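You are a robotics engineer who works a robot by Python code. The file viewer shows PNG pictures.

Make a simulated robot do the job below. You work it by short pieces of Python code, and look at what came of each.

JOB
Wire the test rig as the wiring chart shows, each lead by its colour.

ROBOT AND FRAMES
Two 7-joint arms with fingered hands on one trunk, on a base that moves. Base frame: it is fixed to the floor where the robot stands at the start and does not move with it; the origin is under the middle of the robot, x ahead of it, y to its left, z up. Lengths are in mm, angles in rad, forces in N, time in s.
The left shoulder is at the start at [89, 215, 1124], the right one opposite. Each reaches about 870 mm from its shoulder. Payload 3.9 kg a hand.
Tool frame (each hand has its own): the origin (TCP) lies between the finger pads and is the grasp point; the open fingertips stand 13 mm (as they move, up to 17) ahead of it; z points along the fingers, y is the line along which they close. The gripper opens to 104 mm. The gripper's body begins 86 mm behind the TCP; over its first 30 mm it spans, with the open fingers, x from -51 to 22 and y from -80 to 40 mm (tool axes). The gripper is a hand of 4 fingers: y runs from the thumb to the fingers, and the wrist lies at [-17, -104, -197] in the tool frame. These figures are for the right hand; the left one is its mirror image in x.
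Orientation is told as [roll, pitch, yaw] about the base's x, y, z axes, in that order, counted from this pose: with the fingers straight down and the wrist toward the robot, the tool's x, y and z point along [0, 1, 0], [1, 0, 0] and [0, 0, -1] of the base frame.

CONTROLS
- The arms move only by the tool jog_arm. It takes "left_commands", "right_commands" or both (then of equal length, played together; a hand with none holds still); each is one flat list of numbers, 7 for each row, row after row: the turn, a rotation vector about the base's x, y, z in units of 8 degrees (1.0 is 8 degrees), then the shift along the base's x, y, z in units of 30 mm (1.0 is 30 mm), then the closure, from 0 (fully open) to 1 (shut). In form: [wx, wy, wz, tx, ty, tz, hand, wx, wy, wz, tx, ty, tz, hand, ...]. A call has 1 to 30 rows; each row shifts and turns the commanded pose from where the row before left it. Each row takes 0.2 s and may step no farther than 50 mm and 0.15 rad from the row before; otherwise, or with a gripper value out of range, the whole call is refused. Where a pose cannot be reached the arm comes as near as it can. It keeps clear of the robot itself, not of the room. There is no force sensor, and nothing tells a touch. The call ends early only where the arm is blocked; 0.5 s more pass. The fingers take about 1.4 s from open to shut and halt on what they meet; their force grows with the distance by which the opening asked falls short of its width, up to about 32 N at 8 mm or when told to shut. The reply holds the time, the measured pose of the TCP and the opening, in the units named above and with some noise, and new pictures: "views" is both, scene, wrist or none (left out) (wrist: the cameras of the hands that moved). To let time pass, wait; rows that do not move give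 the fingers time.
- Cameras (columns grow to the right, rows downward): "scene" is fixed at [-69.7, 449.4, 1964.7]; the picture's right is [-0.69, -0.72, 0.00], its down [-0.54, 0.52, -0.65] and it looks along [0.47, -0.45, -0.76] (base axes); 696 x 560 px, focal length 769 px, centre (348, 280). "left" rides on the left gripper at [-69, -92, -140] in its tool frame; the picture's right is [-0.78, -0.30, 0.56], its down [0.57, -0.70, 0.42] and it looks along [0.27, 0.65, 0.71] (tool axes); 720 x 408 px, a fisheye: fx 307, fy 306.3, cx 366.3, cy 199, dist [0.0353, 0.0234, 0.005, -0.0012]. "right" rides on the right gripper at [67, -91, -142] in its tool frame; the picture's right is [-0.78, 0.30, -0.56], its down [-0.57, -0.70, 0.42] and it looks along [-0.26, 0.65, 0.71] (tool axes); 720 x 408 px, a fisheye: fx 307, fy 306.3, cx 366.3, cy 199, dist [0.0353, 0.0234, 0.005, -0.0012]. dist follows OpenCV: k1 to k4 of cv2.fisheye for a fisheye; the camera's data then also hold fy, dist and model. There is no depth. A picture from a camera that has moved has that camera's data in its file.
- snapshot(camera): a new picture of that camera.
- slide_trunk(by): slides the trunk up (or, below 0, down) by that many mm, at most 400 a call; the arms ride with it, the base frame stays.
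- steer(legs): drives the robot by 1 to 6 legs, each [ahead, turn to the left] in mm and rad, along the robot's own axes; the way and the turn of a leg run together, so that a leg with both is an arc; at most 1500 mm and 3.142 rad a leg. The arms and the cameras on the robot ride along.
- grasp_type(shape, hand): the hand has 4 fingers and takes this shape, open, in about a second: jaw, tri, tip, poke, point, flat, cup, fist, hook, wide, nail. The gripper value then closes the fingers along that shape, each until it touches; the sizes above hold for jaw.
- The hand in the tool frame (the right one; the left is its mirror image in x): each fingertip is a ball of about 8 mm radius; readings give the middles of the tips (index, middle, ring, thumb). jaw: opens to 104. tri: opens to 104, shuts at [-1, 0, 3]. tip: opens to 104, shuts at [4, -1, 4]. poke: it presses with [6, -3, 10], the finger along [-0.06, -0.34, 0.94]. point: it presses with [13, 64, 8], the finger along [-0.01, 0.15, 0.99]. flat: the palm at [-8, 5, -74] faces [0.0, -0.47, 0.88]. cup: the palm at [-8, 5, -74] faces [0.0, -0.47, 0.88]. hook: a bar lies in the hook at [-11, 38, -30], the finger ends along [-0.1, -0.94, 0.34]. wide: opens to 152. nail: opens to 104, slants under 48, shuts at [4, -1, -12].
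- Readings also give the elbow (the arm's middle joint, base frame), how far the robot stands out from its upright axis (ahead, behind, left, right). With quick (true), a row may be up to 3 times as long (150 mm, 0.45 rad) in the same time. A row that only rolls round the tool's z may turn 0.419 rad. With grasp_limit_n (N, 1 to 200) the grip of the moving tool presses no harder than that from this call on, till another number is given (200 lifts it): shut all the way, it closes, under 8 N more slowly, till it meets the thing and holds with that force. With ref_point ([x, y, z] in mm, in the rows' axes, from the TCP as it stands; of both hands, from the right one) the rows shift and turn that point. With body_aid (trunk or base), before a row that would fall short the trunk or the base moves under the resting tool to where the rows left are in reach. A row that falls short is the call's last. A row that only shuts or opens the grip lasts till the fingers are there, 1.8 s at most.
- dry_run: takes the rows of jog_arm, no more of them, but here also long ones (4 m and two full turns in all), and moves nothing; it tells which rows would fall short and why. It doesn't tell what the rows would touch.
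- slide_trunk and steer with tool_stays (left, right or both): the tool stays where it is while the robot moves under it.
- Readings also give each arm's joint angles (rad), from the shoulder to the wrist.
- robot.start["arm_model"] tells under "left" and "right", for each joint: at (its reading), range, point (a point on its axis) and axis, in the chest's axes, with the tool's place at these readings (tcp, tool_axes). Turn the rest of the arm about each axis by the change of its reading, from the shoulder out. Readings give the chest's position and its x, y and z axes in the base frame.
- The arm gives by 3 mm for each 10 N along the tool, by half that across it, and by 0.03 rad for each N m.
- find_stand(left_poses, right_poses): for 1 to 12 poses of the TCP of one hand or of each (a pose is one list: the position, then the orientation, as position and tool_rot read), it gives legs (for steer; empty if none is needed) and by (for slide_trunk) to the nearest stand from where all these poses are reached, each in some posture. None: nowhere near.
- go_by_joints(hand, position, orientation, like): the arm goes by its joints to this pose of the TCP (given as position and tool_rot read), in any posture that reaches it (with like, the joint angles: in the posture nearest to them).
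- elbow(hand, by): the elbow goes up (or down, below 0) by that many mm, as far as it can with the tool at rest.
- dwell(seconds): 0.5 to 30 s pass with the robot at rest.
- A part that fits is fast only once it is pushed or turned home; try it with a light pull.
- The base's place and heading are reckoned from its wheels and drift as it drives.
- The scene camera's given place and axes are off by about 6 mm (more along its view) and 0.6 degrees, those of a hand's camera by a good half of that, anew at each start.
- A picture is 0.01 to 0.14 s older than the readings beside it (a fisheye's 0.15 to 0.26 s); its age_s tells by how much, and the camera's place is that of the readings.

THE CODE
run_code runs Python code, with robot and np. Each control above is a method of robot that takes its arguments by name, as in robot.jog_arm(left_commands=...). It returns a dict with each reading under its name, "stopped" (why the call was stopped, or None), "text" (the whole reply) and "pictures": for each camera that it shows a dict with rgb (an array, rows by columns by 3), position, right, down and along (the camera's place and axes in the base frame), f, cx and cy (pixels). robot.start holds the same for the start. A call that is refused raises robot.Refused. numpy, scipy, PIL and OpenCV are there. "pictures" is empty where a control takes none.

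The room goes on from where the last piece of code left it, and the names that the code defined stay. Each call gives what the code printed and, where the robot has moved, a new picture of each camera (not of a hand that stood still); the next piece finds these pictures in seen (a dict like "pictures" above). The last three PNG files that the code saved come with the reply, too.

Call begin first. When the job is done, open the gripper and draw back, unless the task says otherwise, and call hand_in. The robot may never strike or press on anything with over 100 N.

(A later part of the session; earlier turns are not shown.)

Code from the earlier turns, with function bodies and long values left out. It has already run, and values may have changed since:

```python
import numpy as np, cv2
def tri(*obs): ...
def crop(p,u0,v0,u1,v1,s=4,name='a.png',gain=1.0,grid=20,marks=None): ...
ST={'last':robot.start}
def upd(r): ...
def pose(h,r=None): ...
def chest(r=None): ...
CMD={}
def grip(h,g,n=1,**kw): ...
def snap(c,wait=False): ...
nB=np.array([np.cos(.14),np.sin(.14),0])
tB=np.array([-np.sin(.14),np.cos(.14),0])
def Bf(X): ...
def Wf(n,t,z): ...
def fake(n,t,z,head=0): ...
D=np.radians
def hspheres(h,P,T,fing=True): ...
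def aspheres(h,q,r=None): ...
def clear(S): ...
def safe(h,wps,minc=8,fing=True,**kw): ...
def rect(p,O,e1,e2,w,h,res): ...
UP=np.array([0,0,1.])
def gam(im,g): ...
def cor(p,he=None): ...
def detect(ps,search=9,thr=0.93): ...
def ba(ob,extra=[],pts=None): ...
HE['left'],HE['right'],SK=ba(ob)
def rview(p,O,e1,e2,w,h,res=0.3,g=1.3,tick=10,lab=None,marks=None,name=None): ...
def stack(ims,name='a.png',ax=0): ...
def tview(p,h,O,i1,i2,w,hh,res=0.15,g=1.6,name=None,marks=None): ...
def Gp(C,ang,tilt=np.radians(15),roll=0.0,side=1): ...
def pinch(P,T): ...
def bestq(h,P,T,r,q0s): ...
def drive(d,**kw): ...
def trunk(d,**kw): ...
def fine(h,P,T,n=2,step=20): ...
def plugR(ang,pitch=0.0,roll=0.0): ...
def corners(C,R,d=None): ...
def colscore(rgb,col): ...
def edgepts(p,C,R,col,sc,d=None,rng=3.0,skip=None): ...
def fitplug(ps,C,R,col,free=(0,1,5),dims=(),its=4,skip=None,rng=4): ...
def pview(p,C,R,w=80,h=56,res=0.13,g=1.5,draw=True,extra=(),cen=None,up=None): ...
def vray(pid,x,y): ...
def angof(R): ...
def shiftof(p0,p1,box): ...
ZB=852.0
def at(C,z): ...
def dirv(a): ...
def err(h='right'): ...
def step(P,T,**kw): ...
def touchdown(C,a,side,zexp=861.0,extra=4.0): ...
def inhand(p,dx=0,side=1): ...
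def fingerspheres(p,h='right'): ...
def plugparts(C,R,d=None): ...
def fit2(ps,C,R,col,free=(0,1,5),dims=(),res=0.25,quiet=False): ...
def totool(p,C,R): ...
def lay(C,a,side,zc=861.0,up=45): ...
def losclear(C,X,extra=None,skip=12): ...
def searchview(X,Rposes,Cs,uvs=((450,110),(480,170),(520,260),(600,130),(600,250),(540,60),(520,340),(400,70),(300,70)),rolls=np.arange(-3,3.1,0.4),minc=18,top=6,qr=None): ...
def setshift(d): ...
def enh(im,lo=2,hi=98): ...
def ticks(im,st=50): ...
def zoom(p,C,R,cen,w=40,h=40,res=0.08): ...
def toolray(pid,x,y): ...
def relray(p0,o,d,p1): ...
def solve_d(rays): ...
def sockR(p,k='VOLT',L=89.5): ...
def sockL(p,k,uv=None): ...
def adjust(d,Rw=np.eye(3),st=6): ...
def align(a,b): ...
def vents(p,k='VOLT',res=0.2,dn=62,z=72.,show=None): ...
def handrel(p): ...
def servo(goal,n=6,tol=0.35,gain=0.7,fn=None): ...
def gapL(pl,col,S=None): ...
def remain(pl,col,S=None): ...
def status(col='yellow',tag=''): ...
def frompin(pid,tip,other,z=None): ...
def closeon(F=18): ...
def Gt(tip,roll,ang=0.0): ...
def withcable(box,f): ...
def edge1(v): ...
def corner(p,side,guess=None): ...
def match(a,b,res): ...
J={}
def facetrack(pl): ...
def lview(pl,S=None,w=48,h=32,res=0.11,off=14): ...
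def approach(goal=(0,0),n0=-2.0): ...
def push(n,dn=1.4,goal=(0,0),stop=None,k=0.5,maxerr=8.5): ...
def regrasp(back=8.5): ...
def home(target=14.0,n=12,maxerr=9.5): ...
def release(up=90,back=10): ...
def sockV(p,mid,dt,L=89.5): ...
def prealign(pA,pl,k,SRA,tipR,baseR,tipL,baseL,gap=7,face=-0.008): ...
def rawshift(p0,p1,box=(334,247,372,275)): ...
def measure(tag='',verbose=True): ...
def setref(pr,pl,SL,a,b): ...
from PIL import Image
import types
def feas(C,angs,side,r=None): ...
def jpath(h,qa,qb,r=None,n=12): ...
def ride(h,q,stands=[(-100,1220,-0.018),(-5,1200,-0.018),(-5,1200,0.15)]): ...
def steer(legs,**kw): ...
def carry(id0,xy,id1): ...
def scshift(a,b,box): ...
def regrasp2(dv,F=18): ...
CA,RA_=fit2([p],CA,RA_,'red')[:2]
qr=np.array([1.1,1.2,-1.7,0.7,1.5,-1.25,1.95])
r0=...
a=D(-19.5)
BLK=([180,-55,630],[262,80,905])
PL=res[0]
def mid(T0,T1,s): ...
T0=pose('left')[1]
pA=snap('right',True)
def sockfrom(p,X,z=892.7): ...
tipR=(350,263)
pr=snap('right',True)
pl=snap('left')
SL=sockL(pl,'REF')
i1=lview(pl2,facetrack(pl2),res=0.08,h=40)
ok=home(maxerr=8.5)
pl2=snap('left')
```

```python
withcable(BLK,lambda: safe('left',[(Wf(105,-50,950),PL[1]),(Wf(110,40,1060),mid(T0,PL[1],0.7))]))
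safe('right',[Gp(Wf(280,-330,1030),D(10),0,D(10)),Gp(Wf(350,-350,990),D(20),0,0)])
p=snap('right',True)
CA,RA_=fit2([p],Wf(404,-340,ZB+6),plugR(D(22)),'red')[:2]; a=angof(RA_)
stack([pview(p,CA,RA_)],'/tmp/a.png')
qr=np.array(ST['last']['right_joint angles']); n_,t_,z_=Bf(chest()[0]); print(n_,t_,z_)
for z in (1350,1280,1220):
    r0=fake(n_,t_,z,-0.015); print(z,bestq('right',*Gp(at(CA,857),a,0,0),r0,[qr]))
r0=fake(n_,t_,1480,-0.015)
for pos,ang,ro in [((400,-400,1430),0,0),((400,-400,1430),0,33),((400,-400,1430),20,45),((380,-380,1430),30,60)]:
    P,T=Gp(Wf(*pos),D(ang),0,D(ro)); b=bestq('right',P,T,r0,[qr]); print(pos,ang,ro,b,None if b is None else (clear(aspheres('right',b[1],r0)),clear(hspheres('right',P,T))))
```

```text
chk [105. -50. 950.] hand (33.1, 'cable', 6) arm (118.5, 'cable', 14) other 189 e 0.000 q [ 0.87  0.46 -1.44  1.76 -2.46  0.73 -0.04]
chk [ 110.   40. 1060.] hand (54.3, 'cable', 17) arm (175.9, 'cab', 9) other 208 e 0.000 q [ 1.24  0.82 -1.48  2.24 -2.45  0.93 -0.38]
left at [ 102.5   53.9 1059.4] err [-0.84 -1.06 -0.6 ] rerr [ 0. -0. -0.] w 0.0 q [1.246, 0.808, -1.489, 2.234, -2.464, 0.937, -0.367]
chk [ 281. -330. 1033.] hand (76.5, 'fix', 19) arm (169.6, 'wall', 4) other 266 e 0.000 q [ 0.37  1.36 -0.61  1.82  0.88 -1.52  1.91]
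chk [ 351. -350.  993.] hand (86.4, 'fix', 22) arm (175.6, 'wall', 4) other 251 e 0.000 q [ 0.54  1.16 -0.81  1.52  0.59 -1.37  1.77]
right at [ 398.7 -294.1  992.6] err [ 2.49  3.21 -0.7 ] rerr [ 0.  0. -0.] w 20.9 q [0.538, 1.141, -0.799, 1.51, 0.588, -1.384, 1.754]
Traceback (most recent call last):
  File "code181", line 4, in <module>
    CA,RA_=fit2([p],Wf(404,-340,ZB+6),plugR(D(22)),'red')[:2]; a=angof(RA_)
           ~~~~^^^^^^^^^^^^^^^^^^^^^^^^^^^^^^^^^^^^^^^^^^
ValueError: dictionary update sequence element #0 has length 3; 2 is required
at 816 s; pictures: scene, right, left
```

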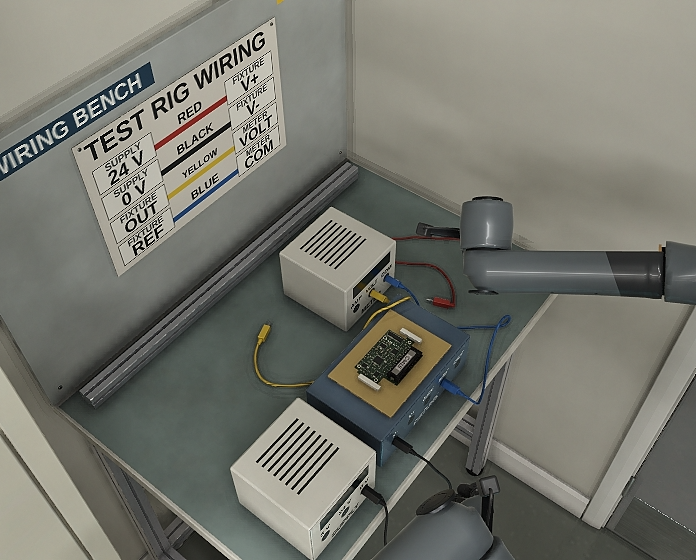

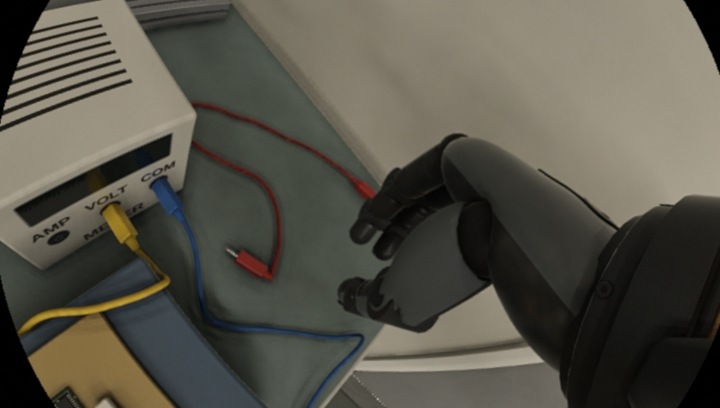

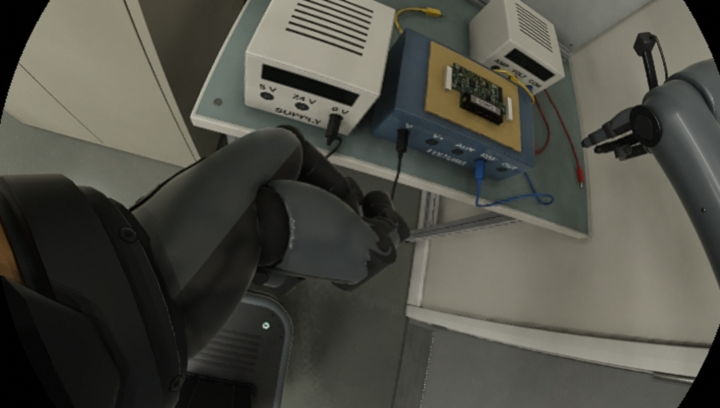

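```python
PLREF=PL
PL={'L':30,'W':11.3,'H':11.3,'pin':14.0}
import dis
def gl(co):
    s={i.argval for i in dis.get_instructions(co) if i.opname=='LOAD_GLOBAL'}
    for c_ in co.co_consts:
        if isinstance(c_,types.CodeType): s|=gl(c_)
    return s
used=set()
for k,v in list(globals().items()):
    if isinstance(v,types.FunctionType) and v.__globals__ is globals(): used|=gl(v.__code__)
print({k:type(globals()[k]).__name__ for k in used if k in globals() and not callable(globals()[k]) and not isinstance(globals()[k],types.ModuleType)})
CA,RA_=fit2([p],Wf(404,-340,ZB+6),plugR(D(22)),'red')[:2]; a=angof(RA_)
stack([pview(p,CA,RA_)],'/tmp/a.png')
qr=np.array(ST['last']['right_joint angles']); n_,t_,z_=Bf(chest()[0]); print(n_,t_,z_)
for z in (1350,1280,1220):
    r0=fake(n_,t_,z,-0.015); print(z,bestq('right',*Gp(at(CA,857),a,0,0),r0,[qr]))
r0=fake(n_,t_,1480,-0.015)
for pos,ang,ro in [((400,-400,1430),0,0),((400,-400,1430),0,33),((400,-400,1430),20,45),((380,-380,1430),30,60)]:
    P,T=Gp(Wf(*pos),D(ang),0,D(ro)); b=bestq('right',P,T,r0,[qr]); print(pos,ang,ro,b,None if b is None else (clear(aspheres('right',b[1],r0)),clear(hspheres('right',P,T))))
```

```text
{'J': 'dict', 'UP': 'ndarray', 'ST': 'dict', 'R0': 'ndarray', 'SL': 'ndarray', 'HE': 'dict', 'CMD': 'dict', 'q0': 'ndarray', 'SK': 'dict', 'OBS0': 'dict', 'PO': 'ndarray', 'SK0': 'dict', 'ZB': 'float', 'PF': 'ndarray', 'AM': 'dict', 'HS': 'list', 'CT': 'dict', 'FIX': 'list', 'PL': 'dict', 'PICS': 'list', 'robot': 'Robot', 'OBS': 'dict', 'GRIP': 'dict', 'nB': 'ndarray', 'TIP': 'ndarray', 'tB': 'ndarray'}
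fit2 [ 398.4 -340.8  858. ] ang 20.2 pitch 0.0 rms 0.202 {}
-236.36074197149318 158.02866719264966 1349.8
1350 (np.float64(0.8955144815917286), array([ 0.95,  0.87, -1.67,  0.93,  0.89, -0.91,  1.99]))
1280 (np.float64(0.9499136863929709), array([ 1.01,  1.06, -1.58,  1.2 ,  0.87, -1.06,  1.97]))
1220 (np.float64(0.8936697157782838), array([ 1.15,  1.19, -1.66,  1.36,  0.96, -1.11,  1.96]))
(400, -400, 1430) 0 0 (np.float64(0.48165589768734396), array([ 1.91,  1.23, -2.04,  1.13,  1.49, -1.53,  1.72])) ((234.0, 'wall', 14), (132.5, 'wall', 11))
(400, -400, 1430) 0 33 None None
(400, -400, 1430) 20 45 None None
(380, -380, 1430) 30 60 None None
at 816 s; pictures: a.png
```

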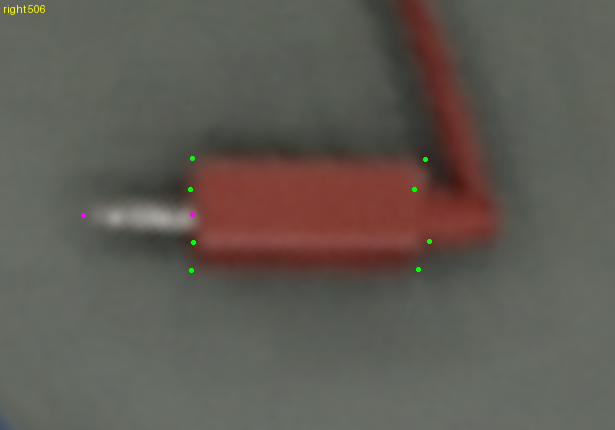

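```python
trunk(-70,tool_stays='both')
grip('right',0.76)
safe('right',[Gp(at(CA,915),a,0,0)])
p=snap('right',True); CA,RA_=fit2([p],CA,RA_,'red')[:2]; i0=pview(p,CA,RA_)
a=D(20.5); side=np.cross(UP,dirv(a))
touchdown(CA+5.5*dirv(a)+2.5*side,a,1,860)
p=snap('right',True); stack([i0,pview(p,*inhand(p,1.8,1))],'/tmp/a.png',1)
print(Bf(err()),Bf(CMD['right'][0]),Bf(pose('right')[0]))
```

```text
base [-237.1   158.54 1282.3 ] R [ 353.31 -347.2   992.9 ] L [ 108.51   39.04 1058.6 ]
right grip 0.76 w 23.0 tips [[9.4, 19.4, 4.2], [-10.2, 20.2, 3.6], [-30.4, -7.2, -54.1], [0.0, -20.1, 3.1]]
chk [ 399. -341.  918.] hand (52.3, 'fix', 15) arm (111.3, 'pcb2', 14) other 222 e 0.000 q [ 0.69  1.   -0.88  1.27  0.58 -1.34  1.7 ]
right at [ 442.3 -283.   919.8] err [-0.54 -1.54  1.5 ] rerr [-0.01  0.   -0.  ] w 23.3 q [0.684, 1.0, -0.869, 1.272, 0.571, -1.347, 1.688]
fit2 [ 396.6 -341.3  858. ] ang 20.7 pitch 0.0 rms 0.090 {}
off [-0.6 -0.8  0.9] log [(3.0, -0.1), (1.5, 0.0), (0.0, -0.3), (-1.5, 1.1), (-3.0, 2.4)] contact z 859.4
[-1.02 -0.56  0.77] [ 402.29 -335.93  862.03] [ 401.27 -336.49  862.8 ]
at 827 s; pictures: scene, right, a.png
```

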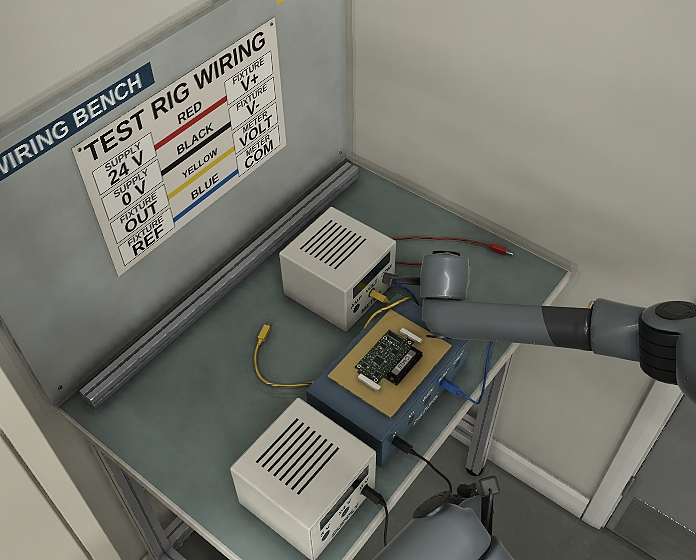

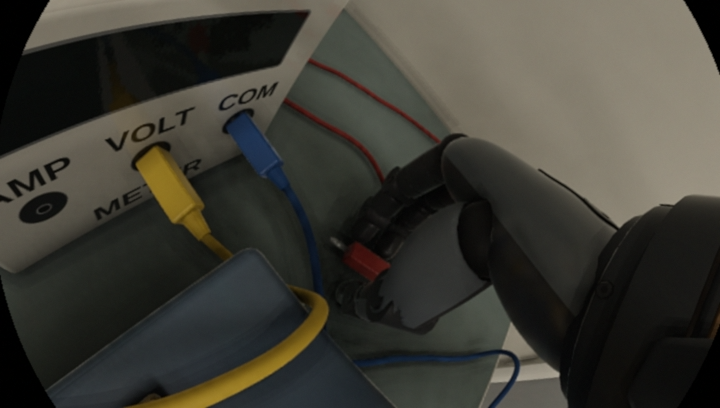

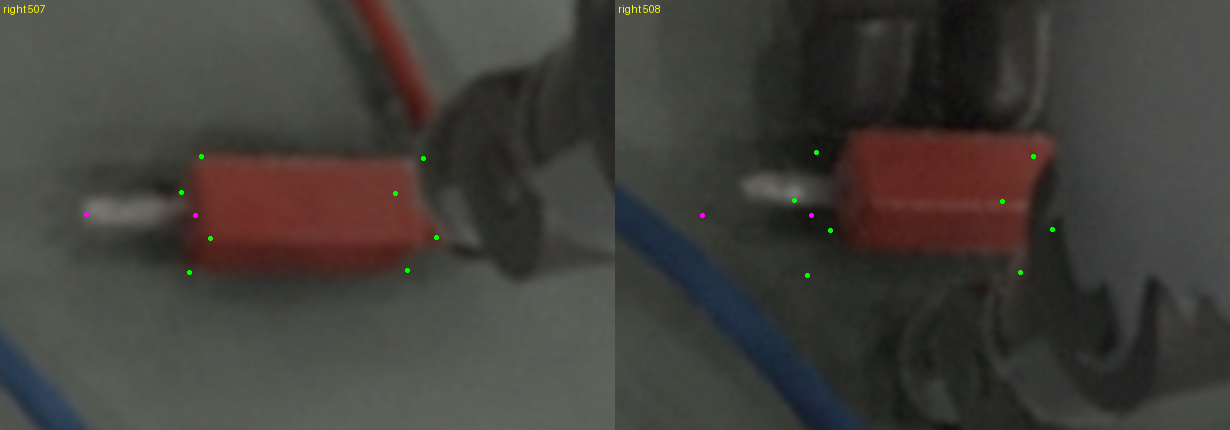

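```python
Pc,Tc=CMD['right']
step(Pc+1.2*UP,Tc,st=3); step(Pc+1.2*UP-6.5*dirv(a),Tc,st=2); step(Pc-6.0*dirv(a)-1.5*side,Tc,st=2)
print(Bf(err()),Bf(pose('right')[0]))
p=snap('right',True); stack([pview(p,*inhand(p,1.8,1))],'/tmp/a.png',1)
```

```text
[-2.49  0.03  0.77] [ 394.7 -339.4  862.8]
at 830 s; pictures: scene, right, a.png
```

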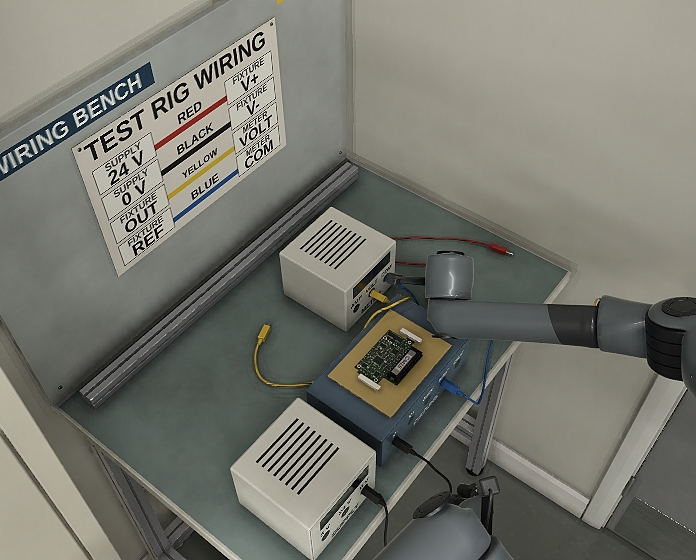

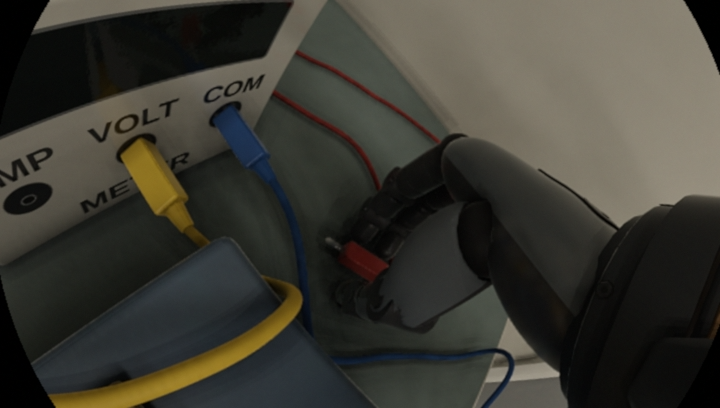

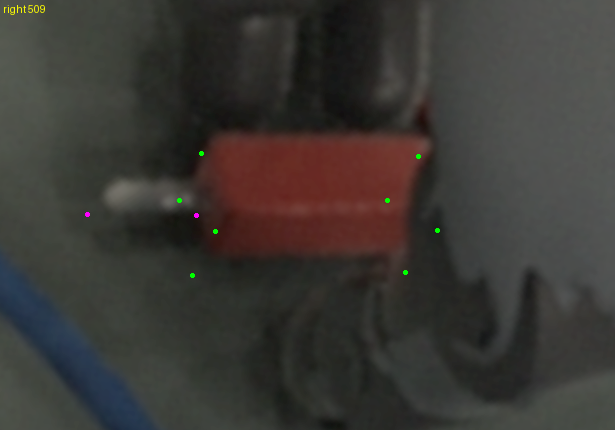

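```python
Pc,Tc=CMD['right']
step(Pc+0.6*UP-2.5*dirv(a)-1.0*side,Tc,st=2); step(Pc-2.0*dirv(a)-1.5*side,Tc,st=2)
p=snap('right',True); i1=pview(p,*inhand(p,1.8,1))
closeon()
p=snap('right',True); stack([i1,pview(p,*inhand(p,1.8,1))],'/tmp/a.png',1)
```

```text
right grip 1.0 w 5.9 tips [[7.5, 9.5, 4.1], [-11.4, 10.3, 3.5], [-29.7, -6.6, -60.0], [-0.3, -14.8, 3.2]]
right grip 1.0 w 4.6 tips [[7.5, 9.5, 4.1], [-11.3, 8.8, 3.9], [-30.2, -4.7, -64.3], [-0.1, -13.7, 2.9]]
at 837 s; pictures: scene, right, a.png
```

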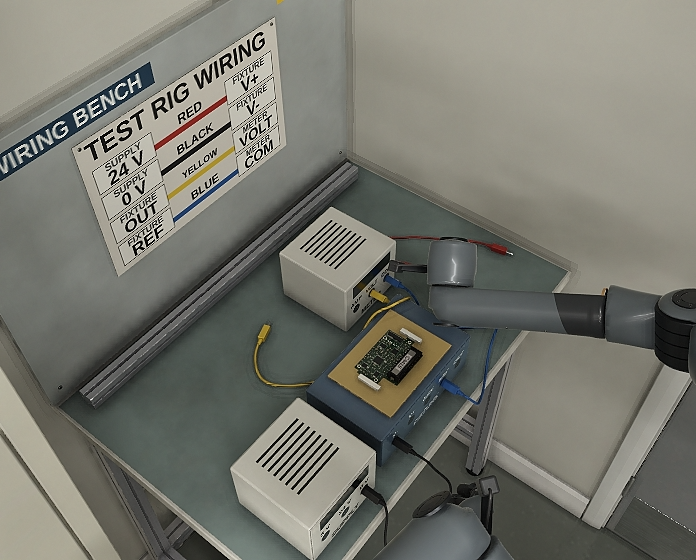

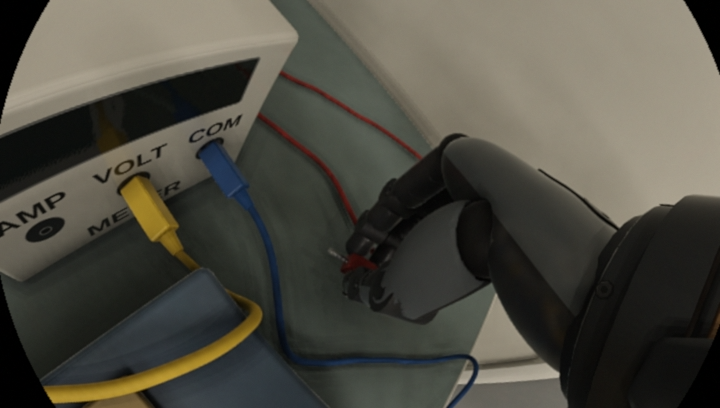

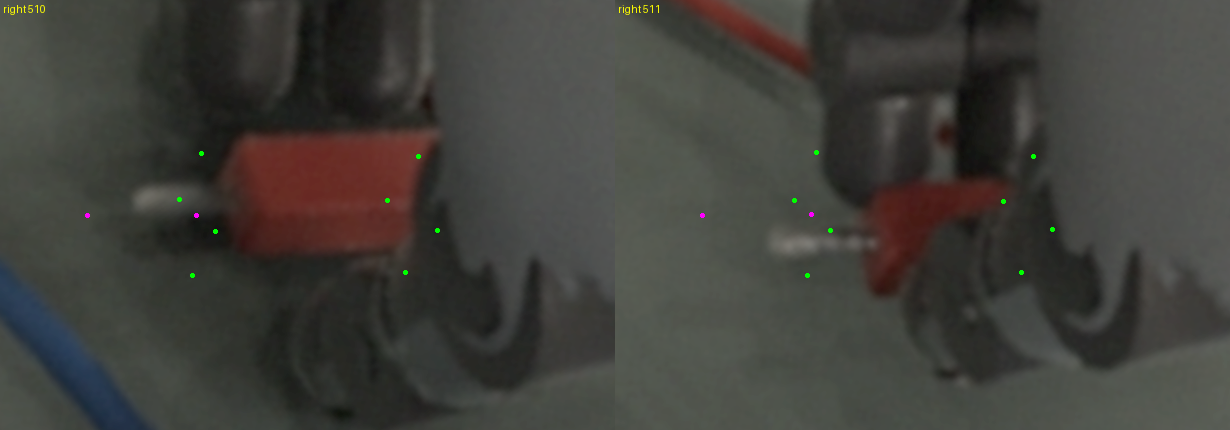

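```python
safe('right',[Gp(Wf(400,-350,885),D(60),0,0),Gp(Wf(395,-345,878),D(100),0,0)],step=15,minc=5)
p=snap('right',True)
```

```text
chk [ 400. -349.  888.] hand (23.2, 'bench', 19) arm (89.0, 'pcb2', 14) other 222 e 0.000 q [ 0.58  1.16 -0.92  1.33  0.72 -0.78  1.11]
chk [ 395. -344.  881.] hand (16.2, 'bench', 19) arm (111.5, 'fix', 14) other 234 e 0.000 q [ 0.67  1.21 -0.97  1.2   1.57 -0.56 -0.18]
right at [ 438.7 -286.7  882.1] err [-0.3  -1.05  0.8 ] rerr [-0.   -0.01 -0.  ] w 4.6 q [0.672, 1.216, -0.981, 1.213, 1.566, -0.546, -0.162]
at 840 s; pictures: scene, right
```

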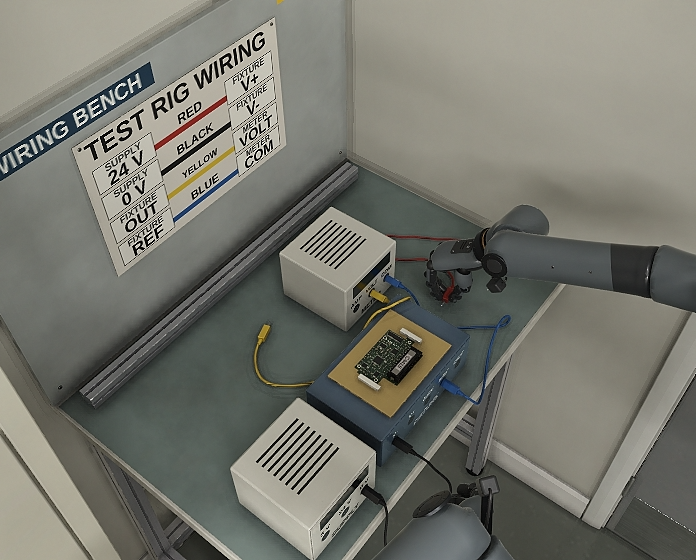

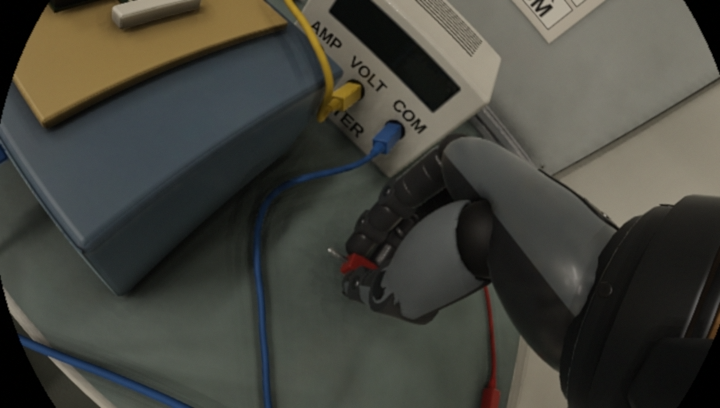

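```python
lay(Wf(395,-340,860),D(100),1,zc=860.0,up=55)
p=snap('right',True)
CA,RA_=fit2([p],Wf(396,-347,ZB+6),plugR(D(100)),'red')[:2]
stack([pview(p,CA,RA_)],'/tmp/a.png')
```

```text
laid at 860.5999999999999
right grip 1.0 w 3.7 tips [[6.7, 9.0, 4.8], [-10.8, 10.7, 4.3], [-29.8, -5.2, -65.2], [0.4, -14.6, 2.9]]
right grip 0.75 w 23.9 tips [[7.2, 15.1, 2.1], [-11.1, 13.7, 2.0], [-29.9, -7.2, -56.2], [0.7, -11.4, -0.3]]
fit2 [ 390.9 -348.8  858. ] ang 76.2 pitch 0.0 rms 0.079 {}
at 848 s; pictures: scene, right, a.png
```

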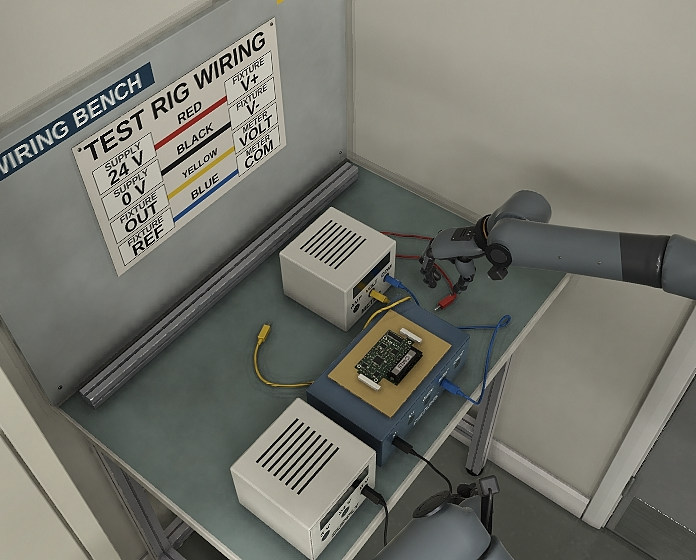

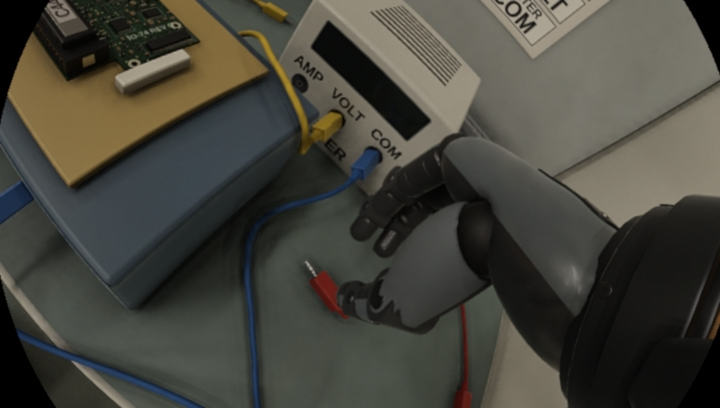

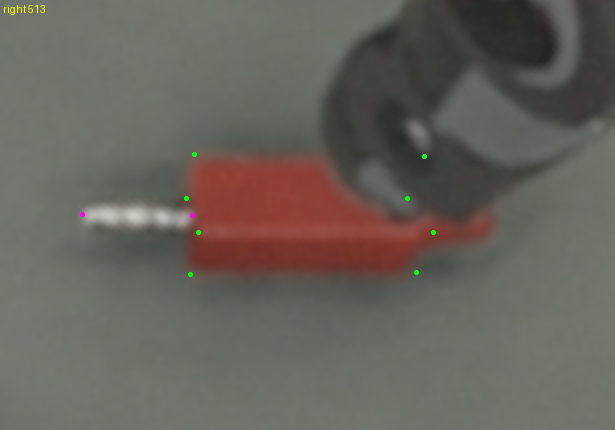

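```python
grip('right',0.76)
a=angof(RA_)
safe('right',[Gp(at(CA,912)-6*dirv(a),a,0,0)])
p=snap('right',True); CA,RA_=fit2([p],CA,RA_,'red')[:2]; i0=pview(p,CA,RA_); a=angof(RA_)
touchdown(CA+0.6*dirv(a)-1.9*dirv(a),a,1,860)
p=snap('right',True); stack([i0,pview(p,*inhand(p,1.8,1))],'/tmp/a.png',1)
```

```text
right grip 0.76 w 24.3 tips [[9.2, 21.4, 5.3], [-10.9, 19.9, 3.4], [-30.0, -7.4, -53.5], [0.4, -22.1, 3.4]]
chk [ 390. -354.  915.] hand (48.8, 'bench', 19) arm (147.8, 'fix', 14) other 241 e 0.000 q [ 0.63  1.32 -1.01  1.41  1.   -0.61  0.75]
right at [ 434.6 -297.4  915.6] err [-0.66 -1.5   0.3 ] rerr [-0.   -0.    0.01] w 23.8 q [0.646, 1.332, -1.03, 1.426, 1.011, -0.602, 0.756]
fit2 [ 390.8 -347.7  858. ] ang 76.2 pitch 0.0 rms 0.122 {}
off [-1.2 -0.7  0.3] log [(3.0, 0.4), (1.5, -1.0), (0.0, 0.7), (-1.5, 2.1), (-3.0, 3.3)] contact z 860.3
at 858 s; pictures: scene, right, a.png
```

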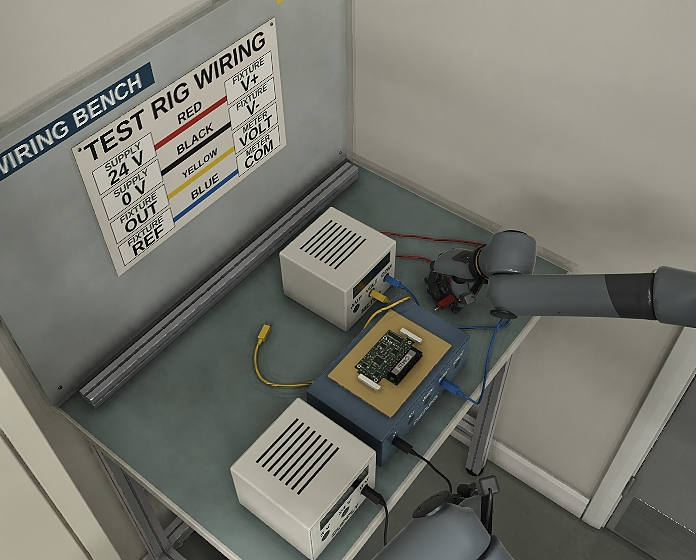

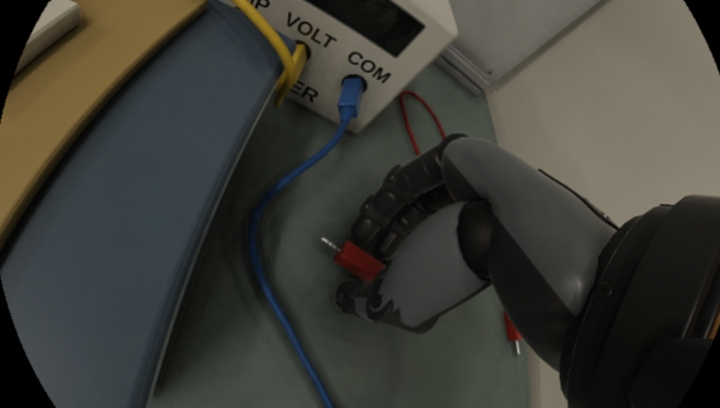

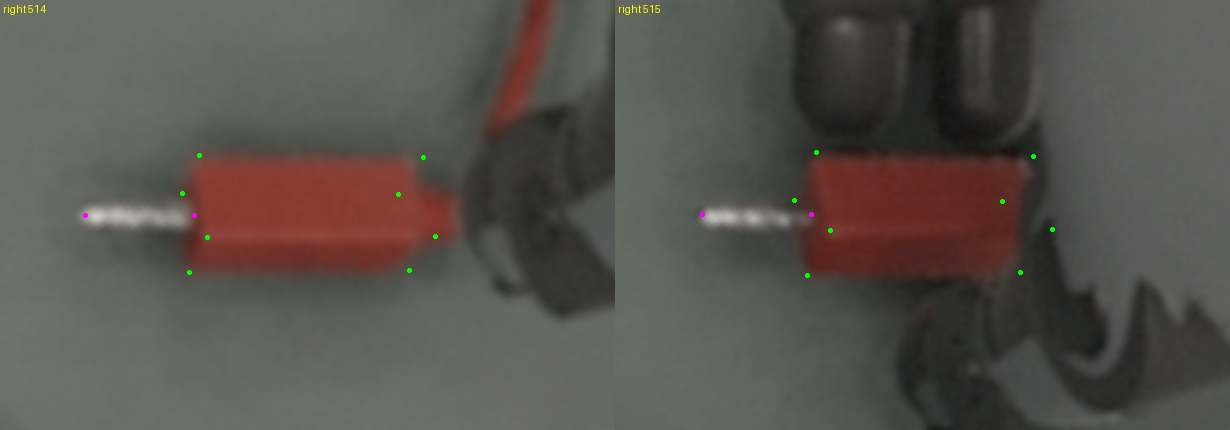

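```python
closeon()
p=snap('right',True); stack([pview(p,*inhand(p,1.8,1))],'/tmp/a.png',1)
wps=[Gp(Wf(405,-385,960),D(60),0,0),Gp(Wf(430,-425,1080),D(30),0,0),Gp(Wf(430,-430,1230),D(20),0,0)]
safe('right',wps,step=18)
```

```text
right grip 1.0 w 8.2 tips [[8.4, 11.5, 3.6], [-11.1, 11.3, 4.3], [-30.1, -6.5, -60.4], [0.9, -12.9, 3.3]]
right grip 1.0 w 6.6 tips [[8.9, 10.9, 4.3], [-10.8, 10.4, 4.1], [-30.2, -3.9, -62.8], [-0.3, -12.3, 2.6]]
chk [ 405. -384.  963.] hand (45.6, 'bench', 19) arm (141.6, 'fix', 14) other 242 e 0.000 q [ 0.71  1.31 -0.96  1.37  0.93 -0.82  0.99]
chk [ 431. -425. 1083.] hand (87.7, 'met', 18) arm (184.7, 'wall', 14) other 228 e 0.000 q [ 1.    1.21 -0.95  1.14  0.89 -1.28  1.25]
chk [ 431. -430. 1233.] hand (101.4, 'wall', 11) arm (187.9, 'wall', 14) other 218 e 0.000 q [ 1.34  1.14 -0.96  0.91  0.87 -1.57  1.17]
right at [ 484.9 -367.1 1234.1] err [-1.69 -1.73  0.8 ] rerr [0. 0. 0.] w 6.4 q [1.309, 1.157, -0.942, 0.934, 0.871, -1.569, 1.178]
at 868 s; pictures: scene, right, a.png
```

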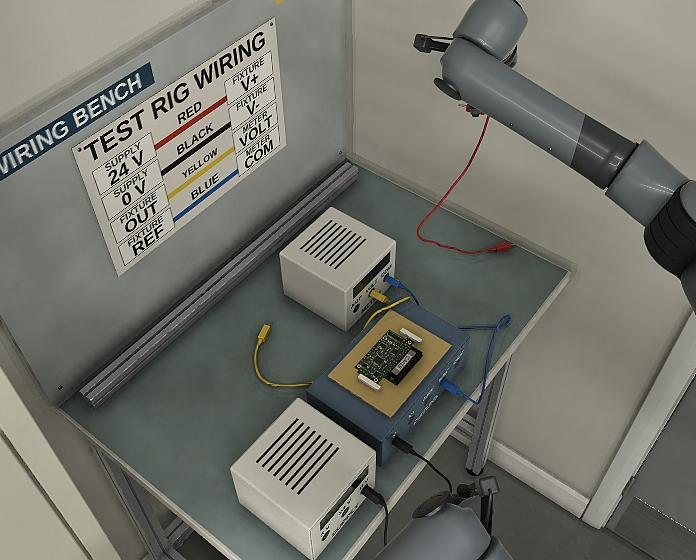

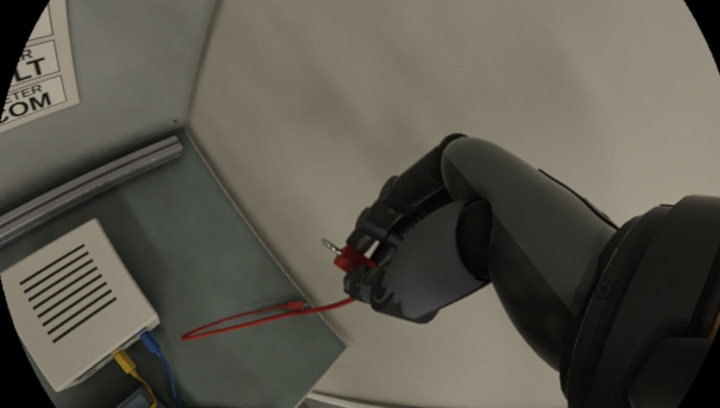

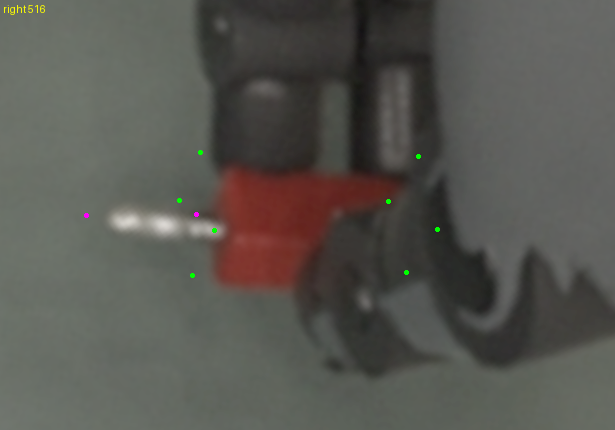

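```python
safe('right',[Gp(Wf(440,-400,1230),D(20),0,0)],step=15)
trunk(100); trunk(90)
upd(robot.dwell(seconds=1.5))
ps=snap('scene'); pl=snap('left'); pr=snap('right')
crop(ps,380,150,560,330,s=5,name='/tmp/b.png')
```

```text
chk [ 441. -400. 1233.] hand (116.4, 'wall', 11) arm (207.2, 'wall', 14) other 218 e 0.001 q [ 1.32  1.12 -0.95  0.98  0.86 -1.61  1.24]
right at [ 492.6 -334.9 1234. ] err [ 0.29 -0.64  0.7 ] rerr [-0.  0.  0.] w 6.4 q [1.321, 1.117, -0.941, 0.965, 0.85, -1.611, 1.23]
base [-236.19  158.51 1380.2 ] R [ 440.84 -400.43 1334.1 ] L [ 109.5   38.9 1157.5]
base [-237.87  157.33 1470.4 ] R [ 440.93 -400.45 1425.9 ] L [ 108.13   39.9  1248.8 ]
at 875 s; pictures: scene, right, left, b.png
```

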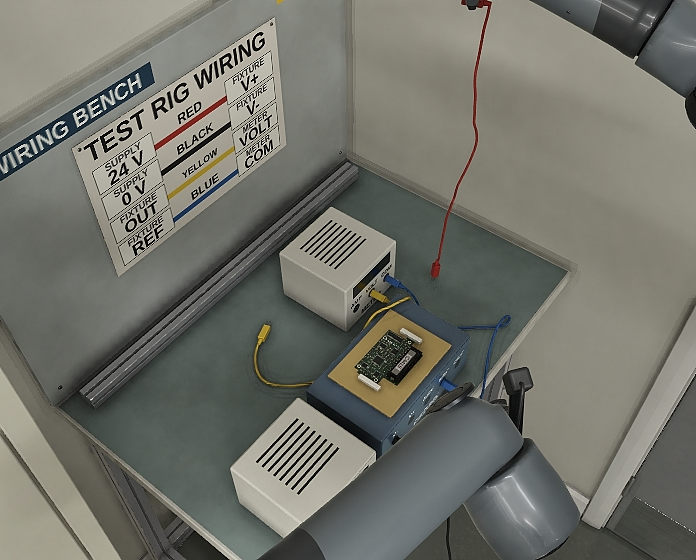

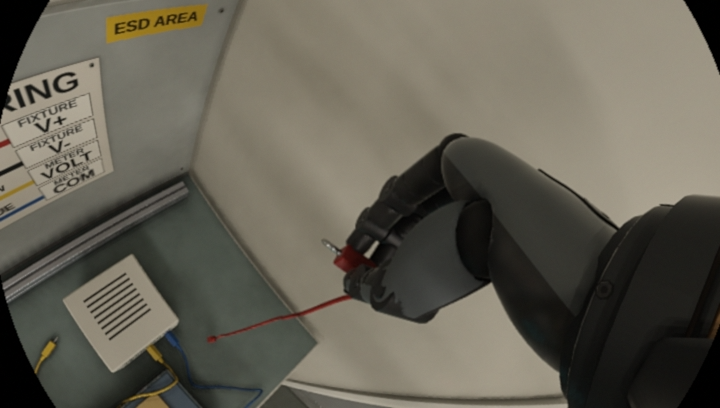

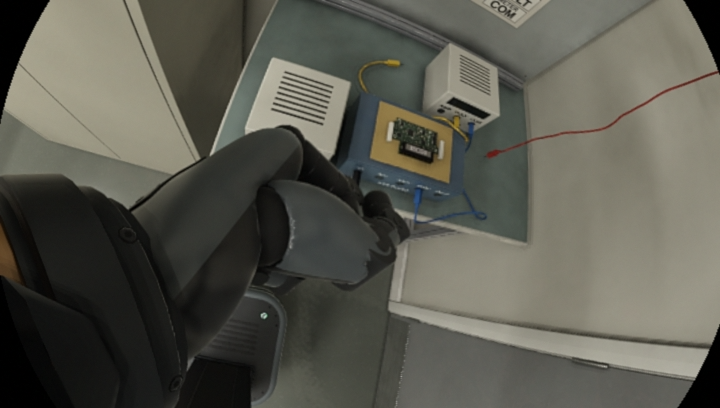

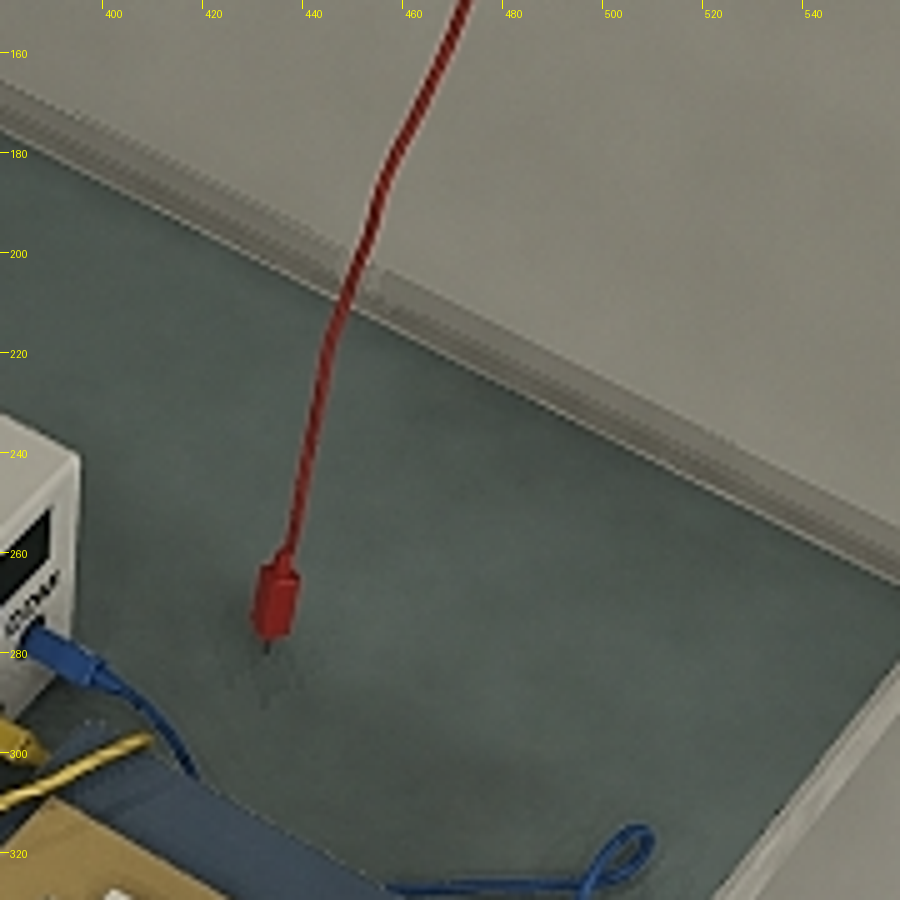

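```python
X=tri((ps,433,280),(cor(pl),484.5,157),(cor(pr),209,340)); print(X if not isinstance(X,tuple) else (Bf(X[0]),X[1:]))
if not isinstance(X,tuple): print(Bf(X))
crop(pl,465,140,515,175,s=14,name='/tmp/a.png')
```

```text
(array([ 434.82, -363.68,  888.82]), ([11.8, 10.3, 2.0],))
at 875 s; pictures: a.png
```

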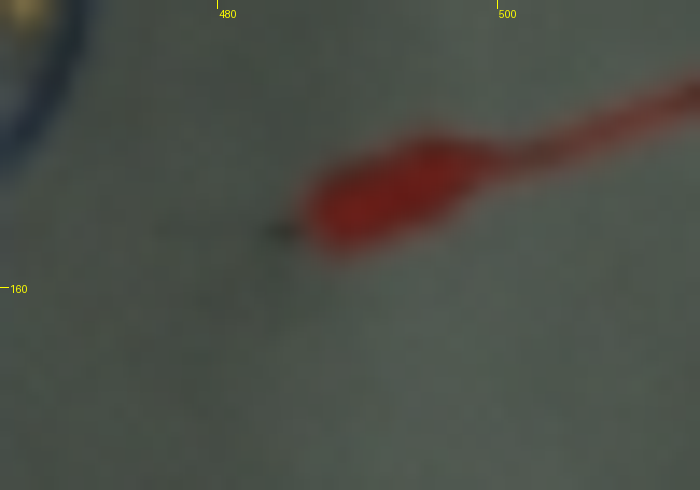

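```python
safe('right',[Gp(Wf(440,-445,1420),D(20),0,0)],step=8)
upd(robot.dwell(seconds=2))
safe('right',[Gp(Wf(425,-440,1392),D(20),0,0),Gp(Wf(385,-415,1370),D(15),0,0),Gp(Wf(340,-385,1345),D(10),0,0),Gp(Wf(310,-365,1300),D(5),0,0)],step=10)
ps=snap('scene'); crop(ps,380,200,560,350,s=5,name='/tmp/b.png')
```

```text
chk [ 441. -445. 1423.] hand (86.4, 'wall', 11) arm (177.3, 'wall', 14) other 213 e 0.000 q [ 1.38  1.08 -1.    0.75  0.87 -1.51  1.11]
right at [ 498.8 -377.5 1422.1] err [ 0.21  1.32 -1.2 ] rerr [-0.01 -0.    0.  ] w 6.4 q [1.372, 1.084, -0.984, 0.763, 0.859, -1.508, 1.114]
chk [ 426. -440. 1395.] hand (88.9, 'wall', 11) arm (179.7, 'wall', 14) other 218 e 0.000 q [ 1.24  1.19 -0.93  0.99  0.88 -1.53  1.21]
chk [ 386. -415. 1373.] hand (103.8, 'wall', 11) arm (196.8, 'wall', 14) other 229 e 0.000 q [ 1.07  1.33 -0.86  1.33  0.91 -1.65  1.45]
chk [ 341. -385. 1348.] hand (131.3, 'wall', 11) arm (178.6, 'wall', 4) other 241 e 0.000 q [ 0.91  1.46 -0.8   1.62  0.97 -1.72  1.69]
chk [ 311. -365. 1303.] hand (156.5, 'wall', 11) arm (170.8, 'wall', 4) other 248 e 0.000 q [ 0.79  1.51 -0.8   1.78  0.99 -1.74  1.9 ]
right at [ 357.9 -318.9 1300.7] err [-0.88 -0.93 -2.6 ] rerr [-0.01  0.    0.  ] w 6.3 q [0.74, 1.485, -0.771, 1.782, 0.955, -1.731, 1.904]
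at 887 s; pictures: scene, right, b.png
```

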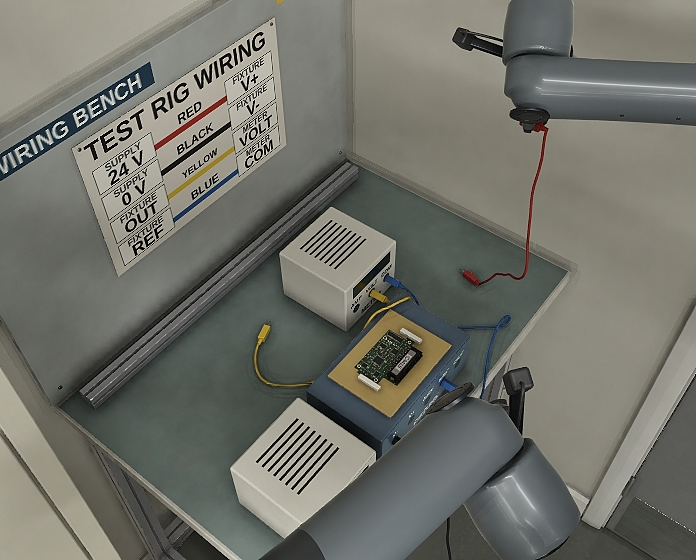

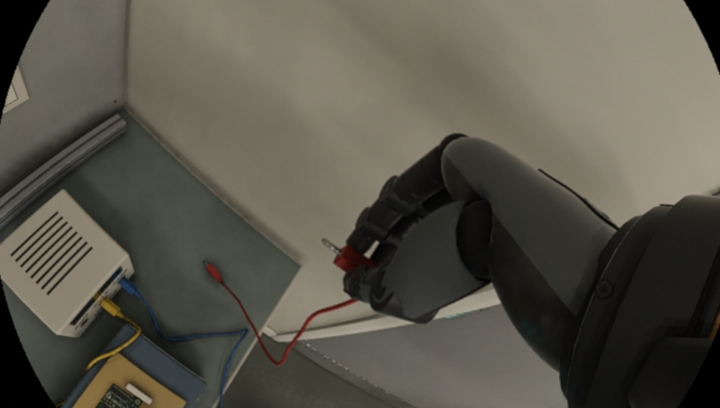

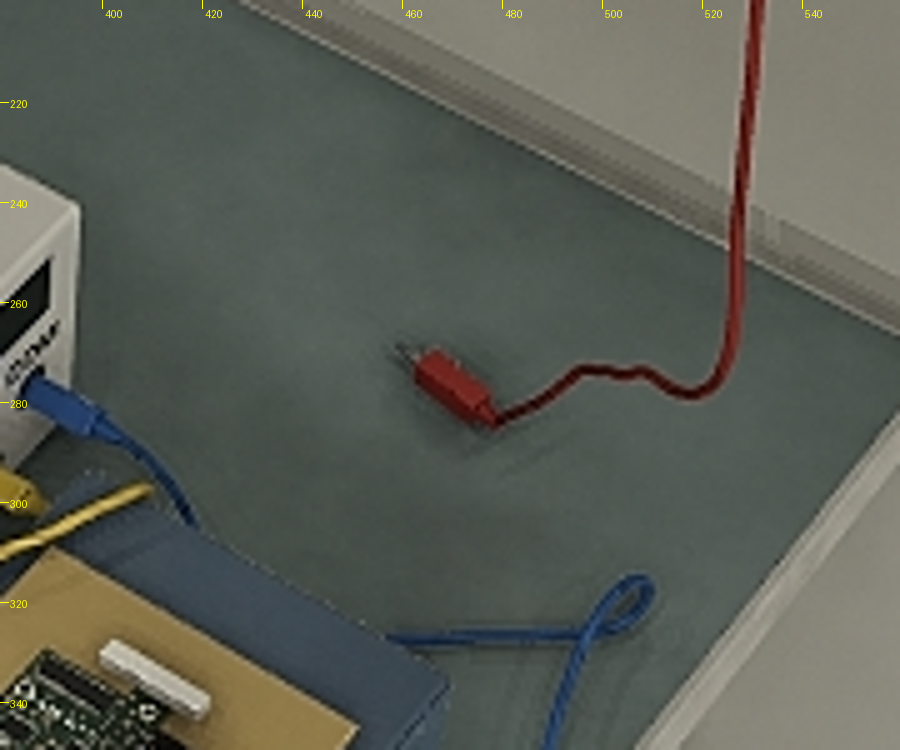

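```python
S=SK['V+']; RO=D(33)
safe('right',[Gp(Wf(260,-310,1285),0.0,0,D(5))],step=15)
trunk(-120)
withcable(BLK,lambda: safe('left',[(Wf(100,110,1060),pose('left')[1])]))
safe('right',[Gp(Wf(200,-190,1130),0.0,0,D(20)),Gt(S-110*nB-30*tB+110*UP,RO),Gt(S-115*nB,RO)],step=18)
pS=snap('right',True)
i1=rview(cor(pS),S,-tB,-UP,130,70,res=0.14,tick=5,g=1.6); stack([i1],'/tmp/a.png')
for sd in (1,-1):
    try: print('corner',sd,Bf(corner(pS,sd)))
    except Exception as e: print(sd,e)
```

```text
chk [ 261. -310. 1288.] hand (184.2, 'wall', 11) arm (162.9, 'wall', 4) other 255 e 0.000 q [ 0.63  1.59 -0.68  2.02  1.13 -1.78  2.15]
right at [ 301.6 -270.8 1286.8] err [-0.05  0.04 -1.49] rerr [-0. -0.  0.] w 6.3 q [0.635, 1.592, -0.677, 2.026, 1.134, -1.789, 2.14]
base [-236.91  158.41 1354.3 ] R [ 262.11 -310.72 1164.7 ] L [ 108.63   41.35 1128.9 ]
chk [ 100.  110. 1060.] hand (150.3, 'cable', 13) arm (184.1, 'cab', 9) other 276 e 0.000 q [ 1.18  1.09 -1.51  2.39 -2.48  0.82 -0.44]
left at [  85.1  121.4 1059.1] err [ 1.43 -1.48 -0.9 ] rerr [ 0.  0. -0.] w 0.0 q [1.171, 1.086, -1.504, 2.384, -2.482, 0.822, -0.452]
chk [ 201. -191. 1133.] hand (197.0, 'pcb2', 19) arm (160.4, 'wall', 4) other 270 e 0.000 q [ 0.5   1.69 -0.57  2.34  1.41 -1.63  2.41]
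chk [ 155. -123. 1009.] hand (137.5, 'fix', 19) arm (156.6, 'wall', 4) other 212 e 0.000 q [ 0.27  1.57 -0.73  2.41  1.17 -1.31  2.54]
chk [150. -93. 899.] hand (81.2, 'bench', 19) arm (158.7, 'wall', 4) other 154 e 0.000 q [ 0.24  1.26 -0.96  2.2   0.83 -1.29  2.58]
right at [158.4 -70.9 901.5] err [-2.61 -0.04  2.87] rerr [0. 0. 0.] w 6.0 q [0.234, 1.274, -0.946, 2.224, 0.838, -1.293, 2.583]
corner 1 [307.06 -46.27 938.69]
<string>:3: RuntimeWarning: invalid value encountered in scalar divide
corner -1 [nan nan nan]
at 899 s; pictures: scene, right, left, a.png
```

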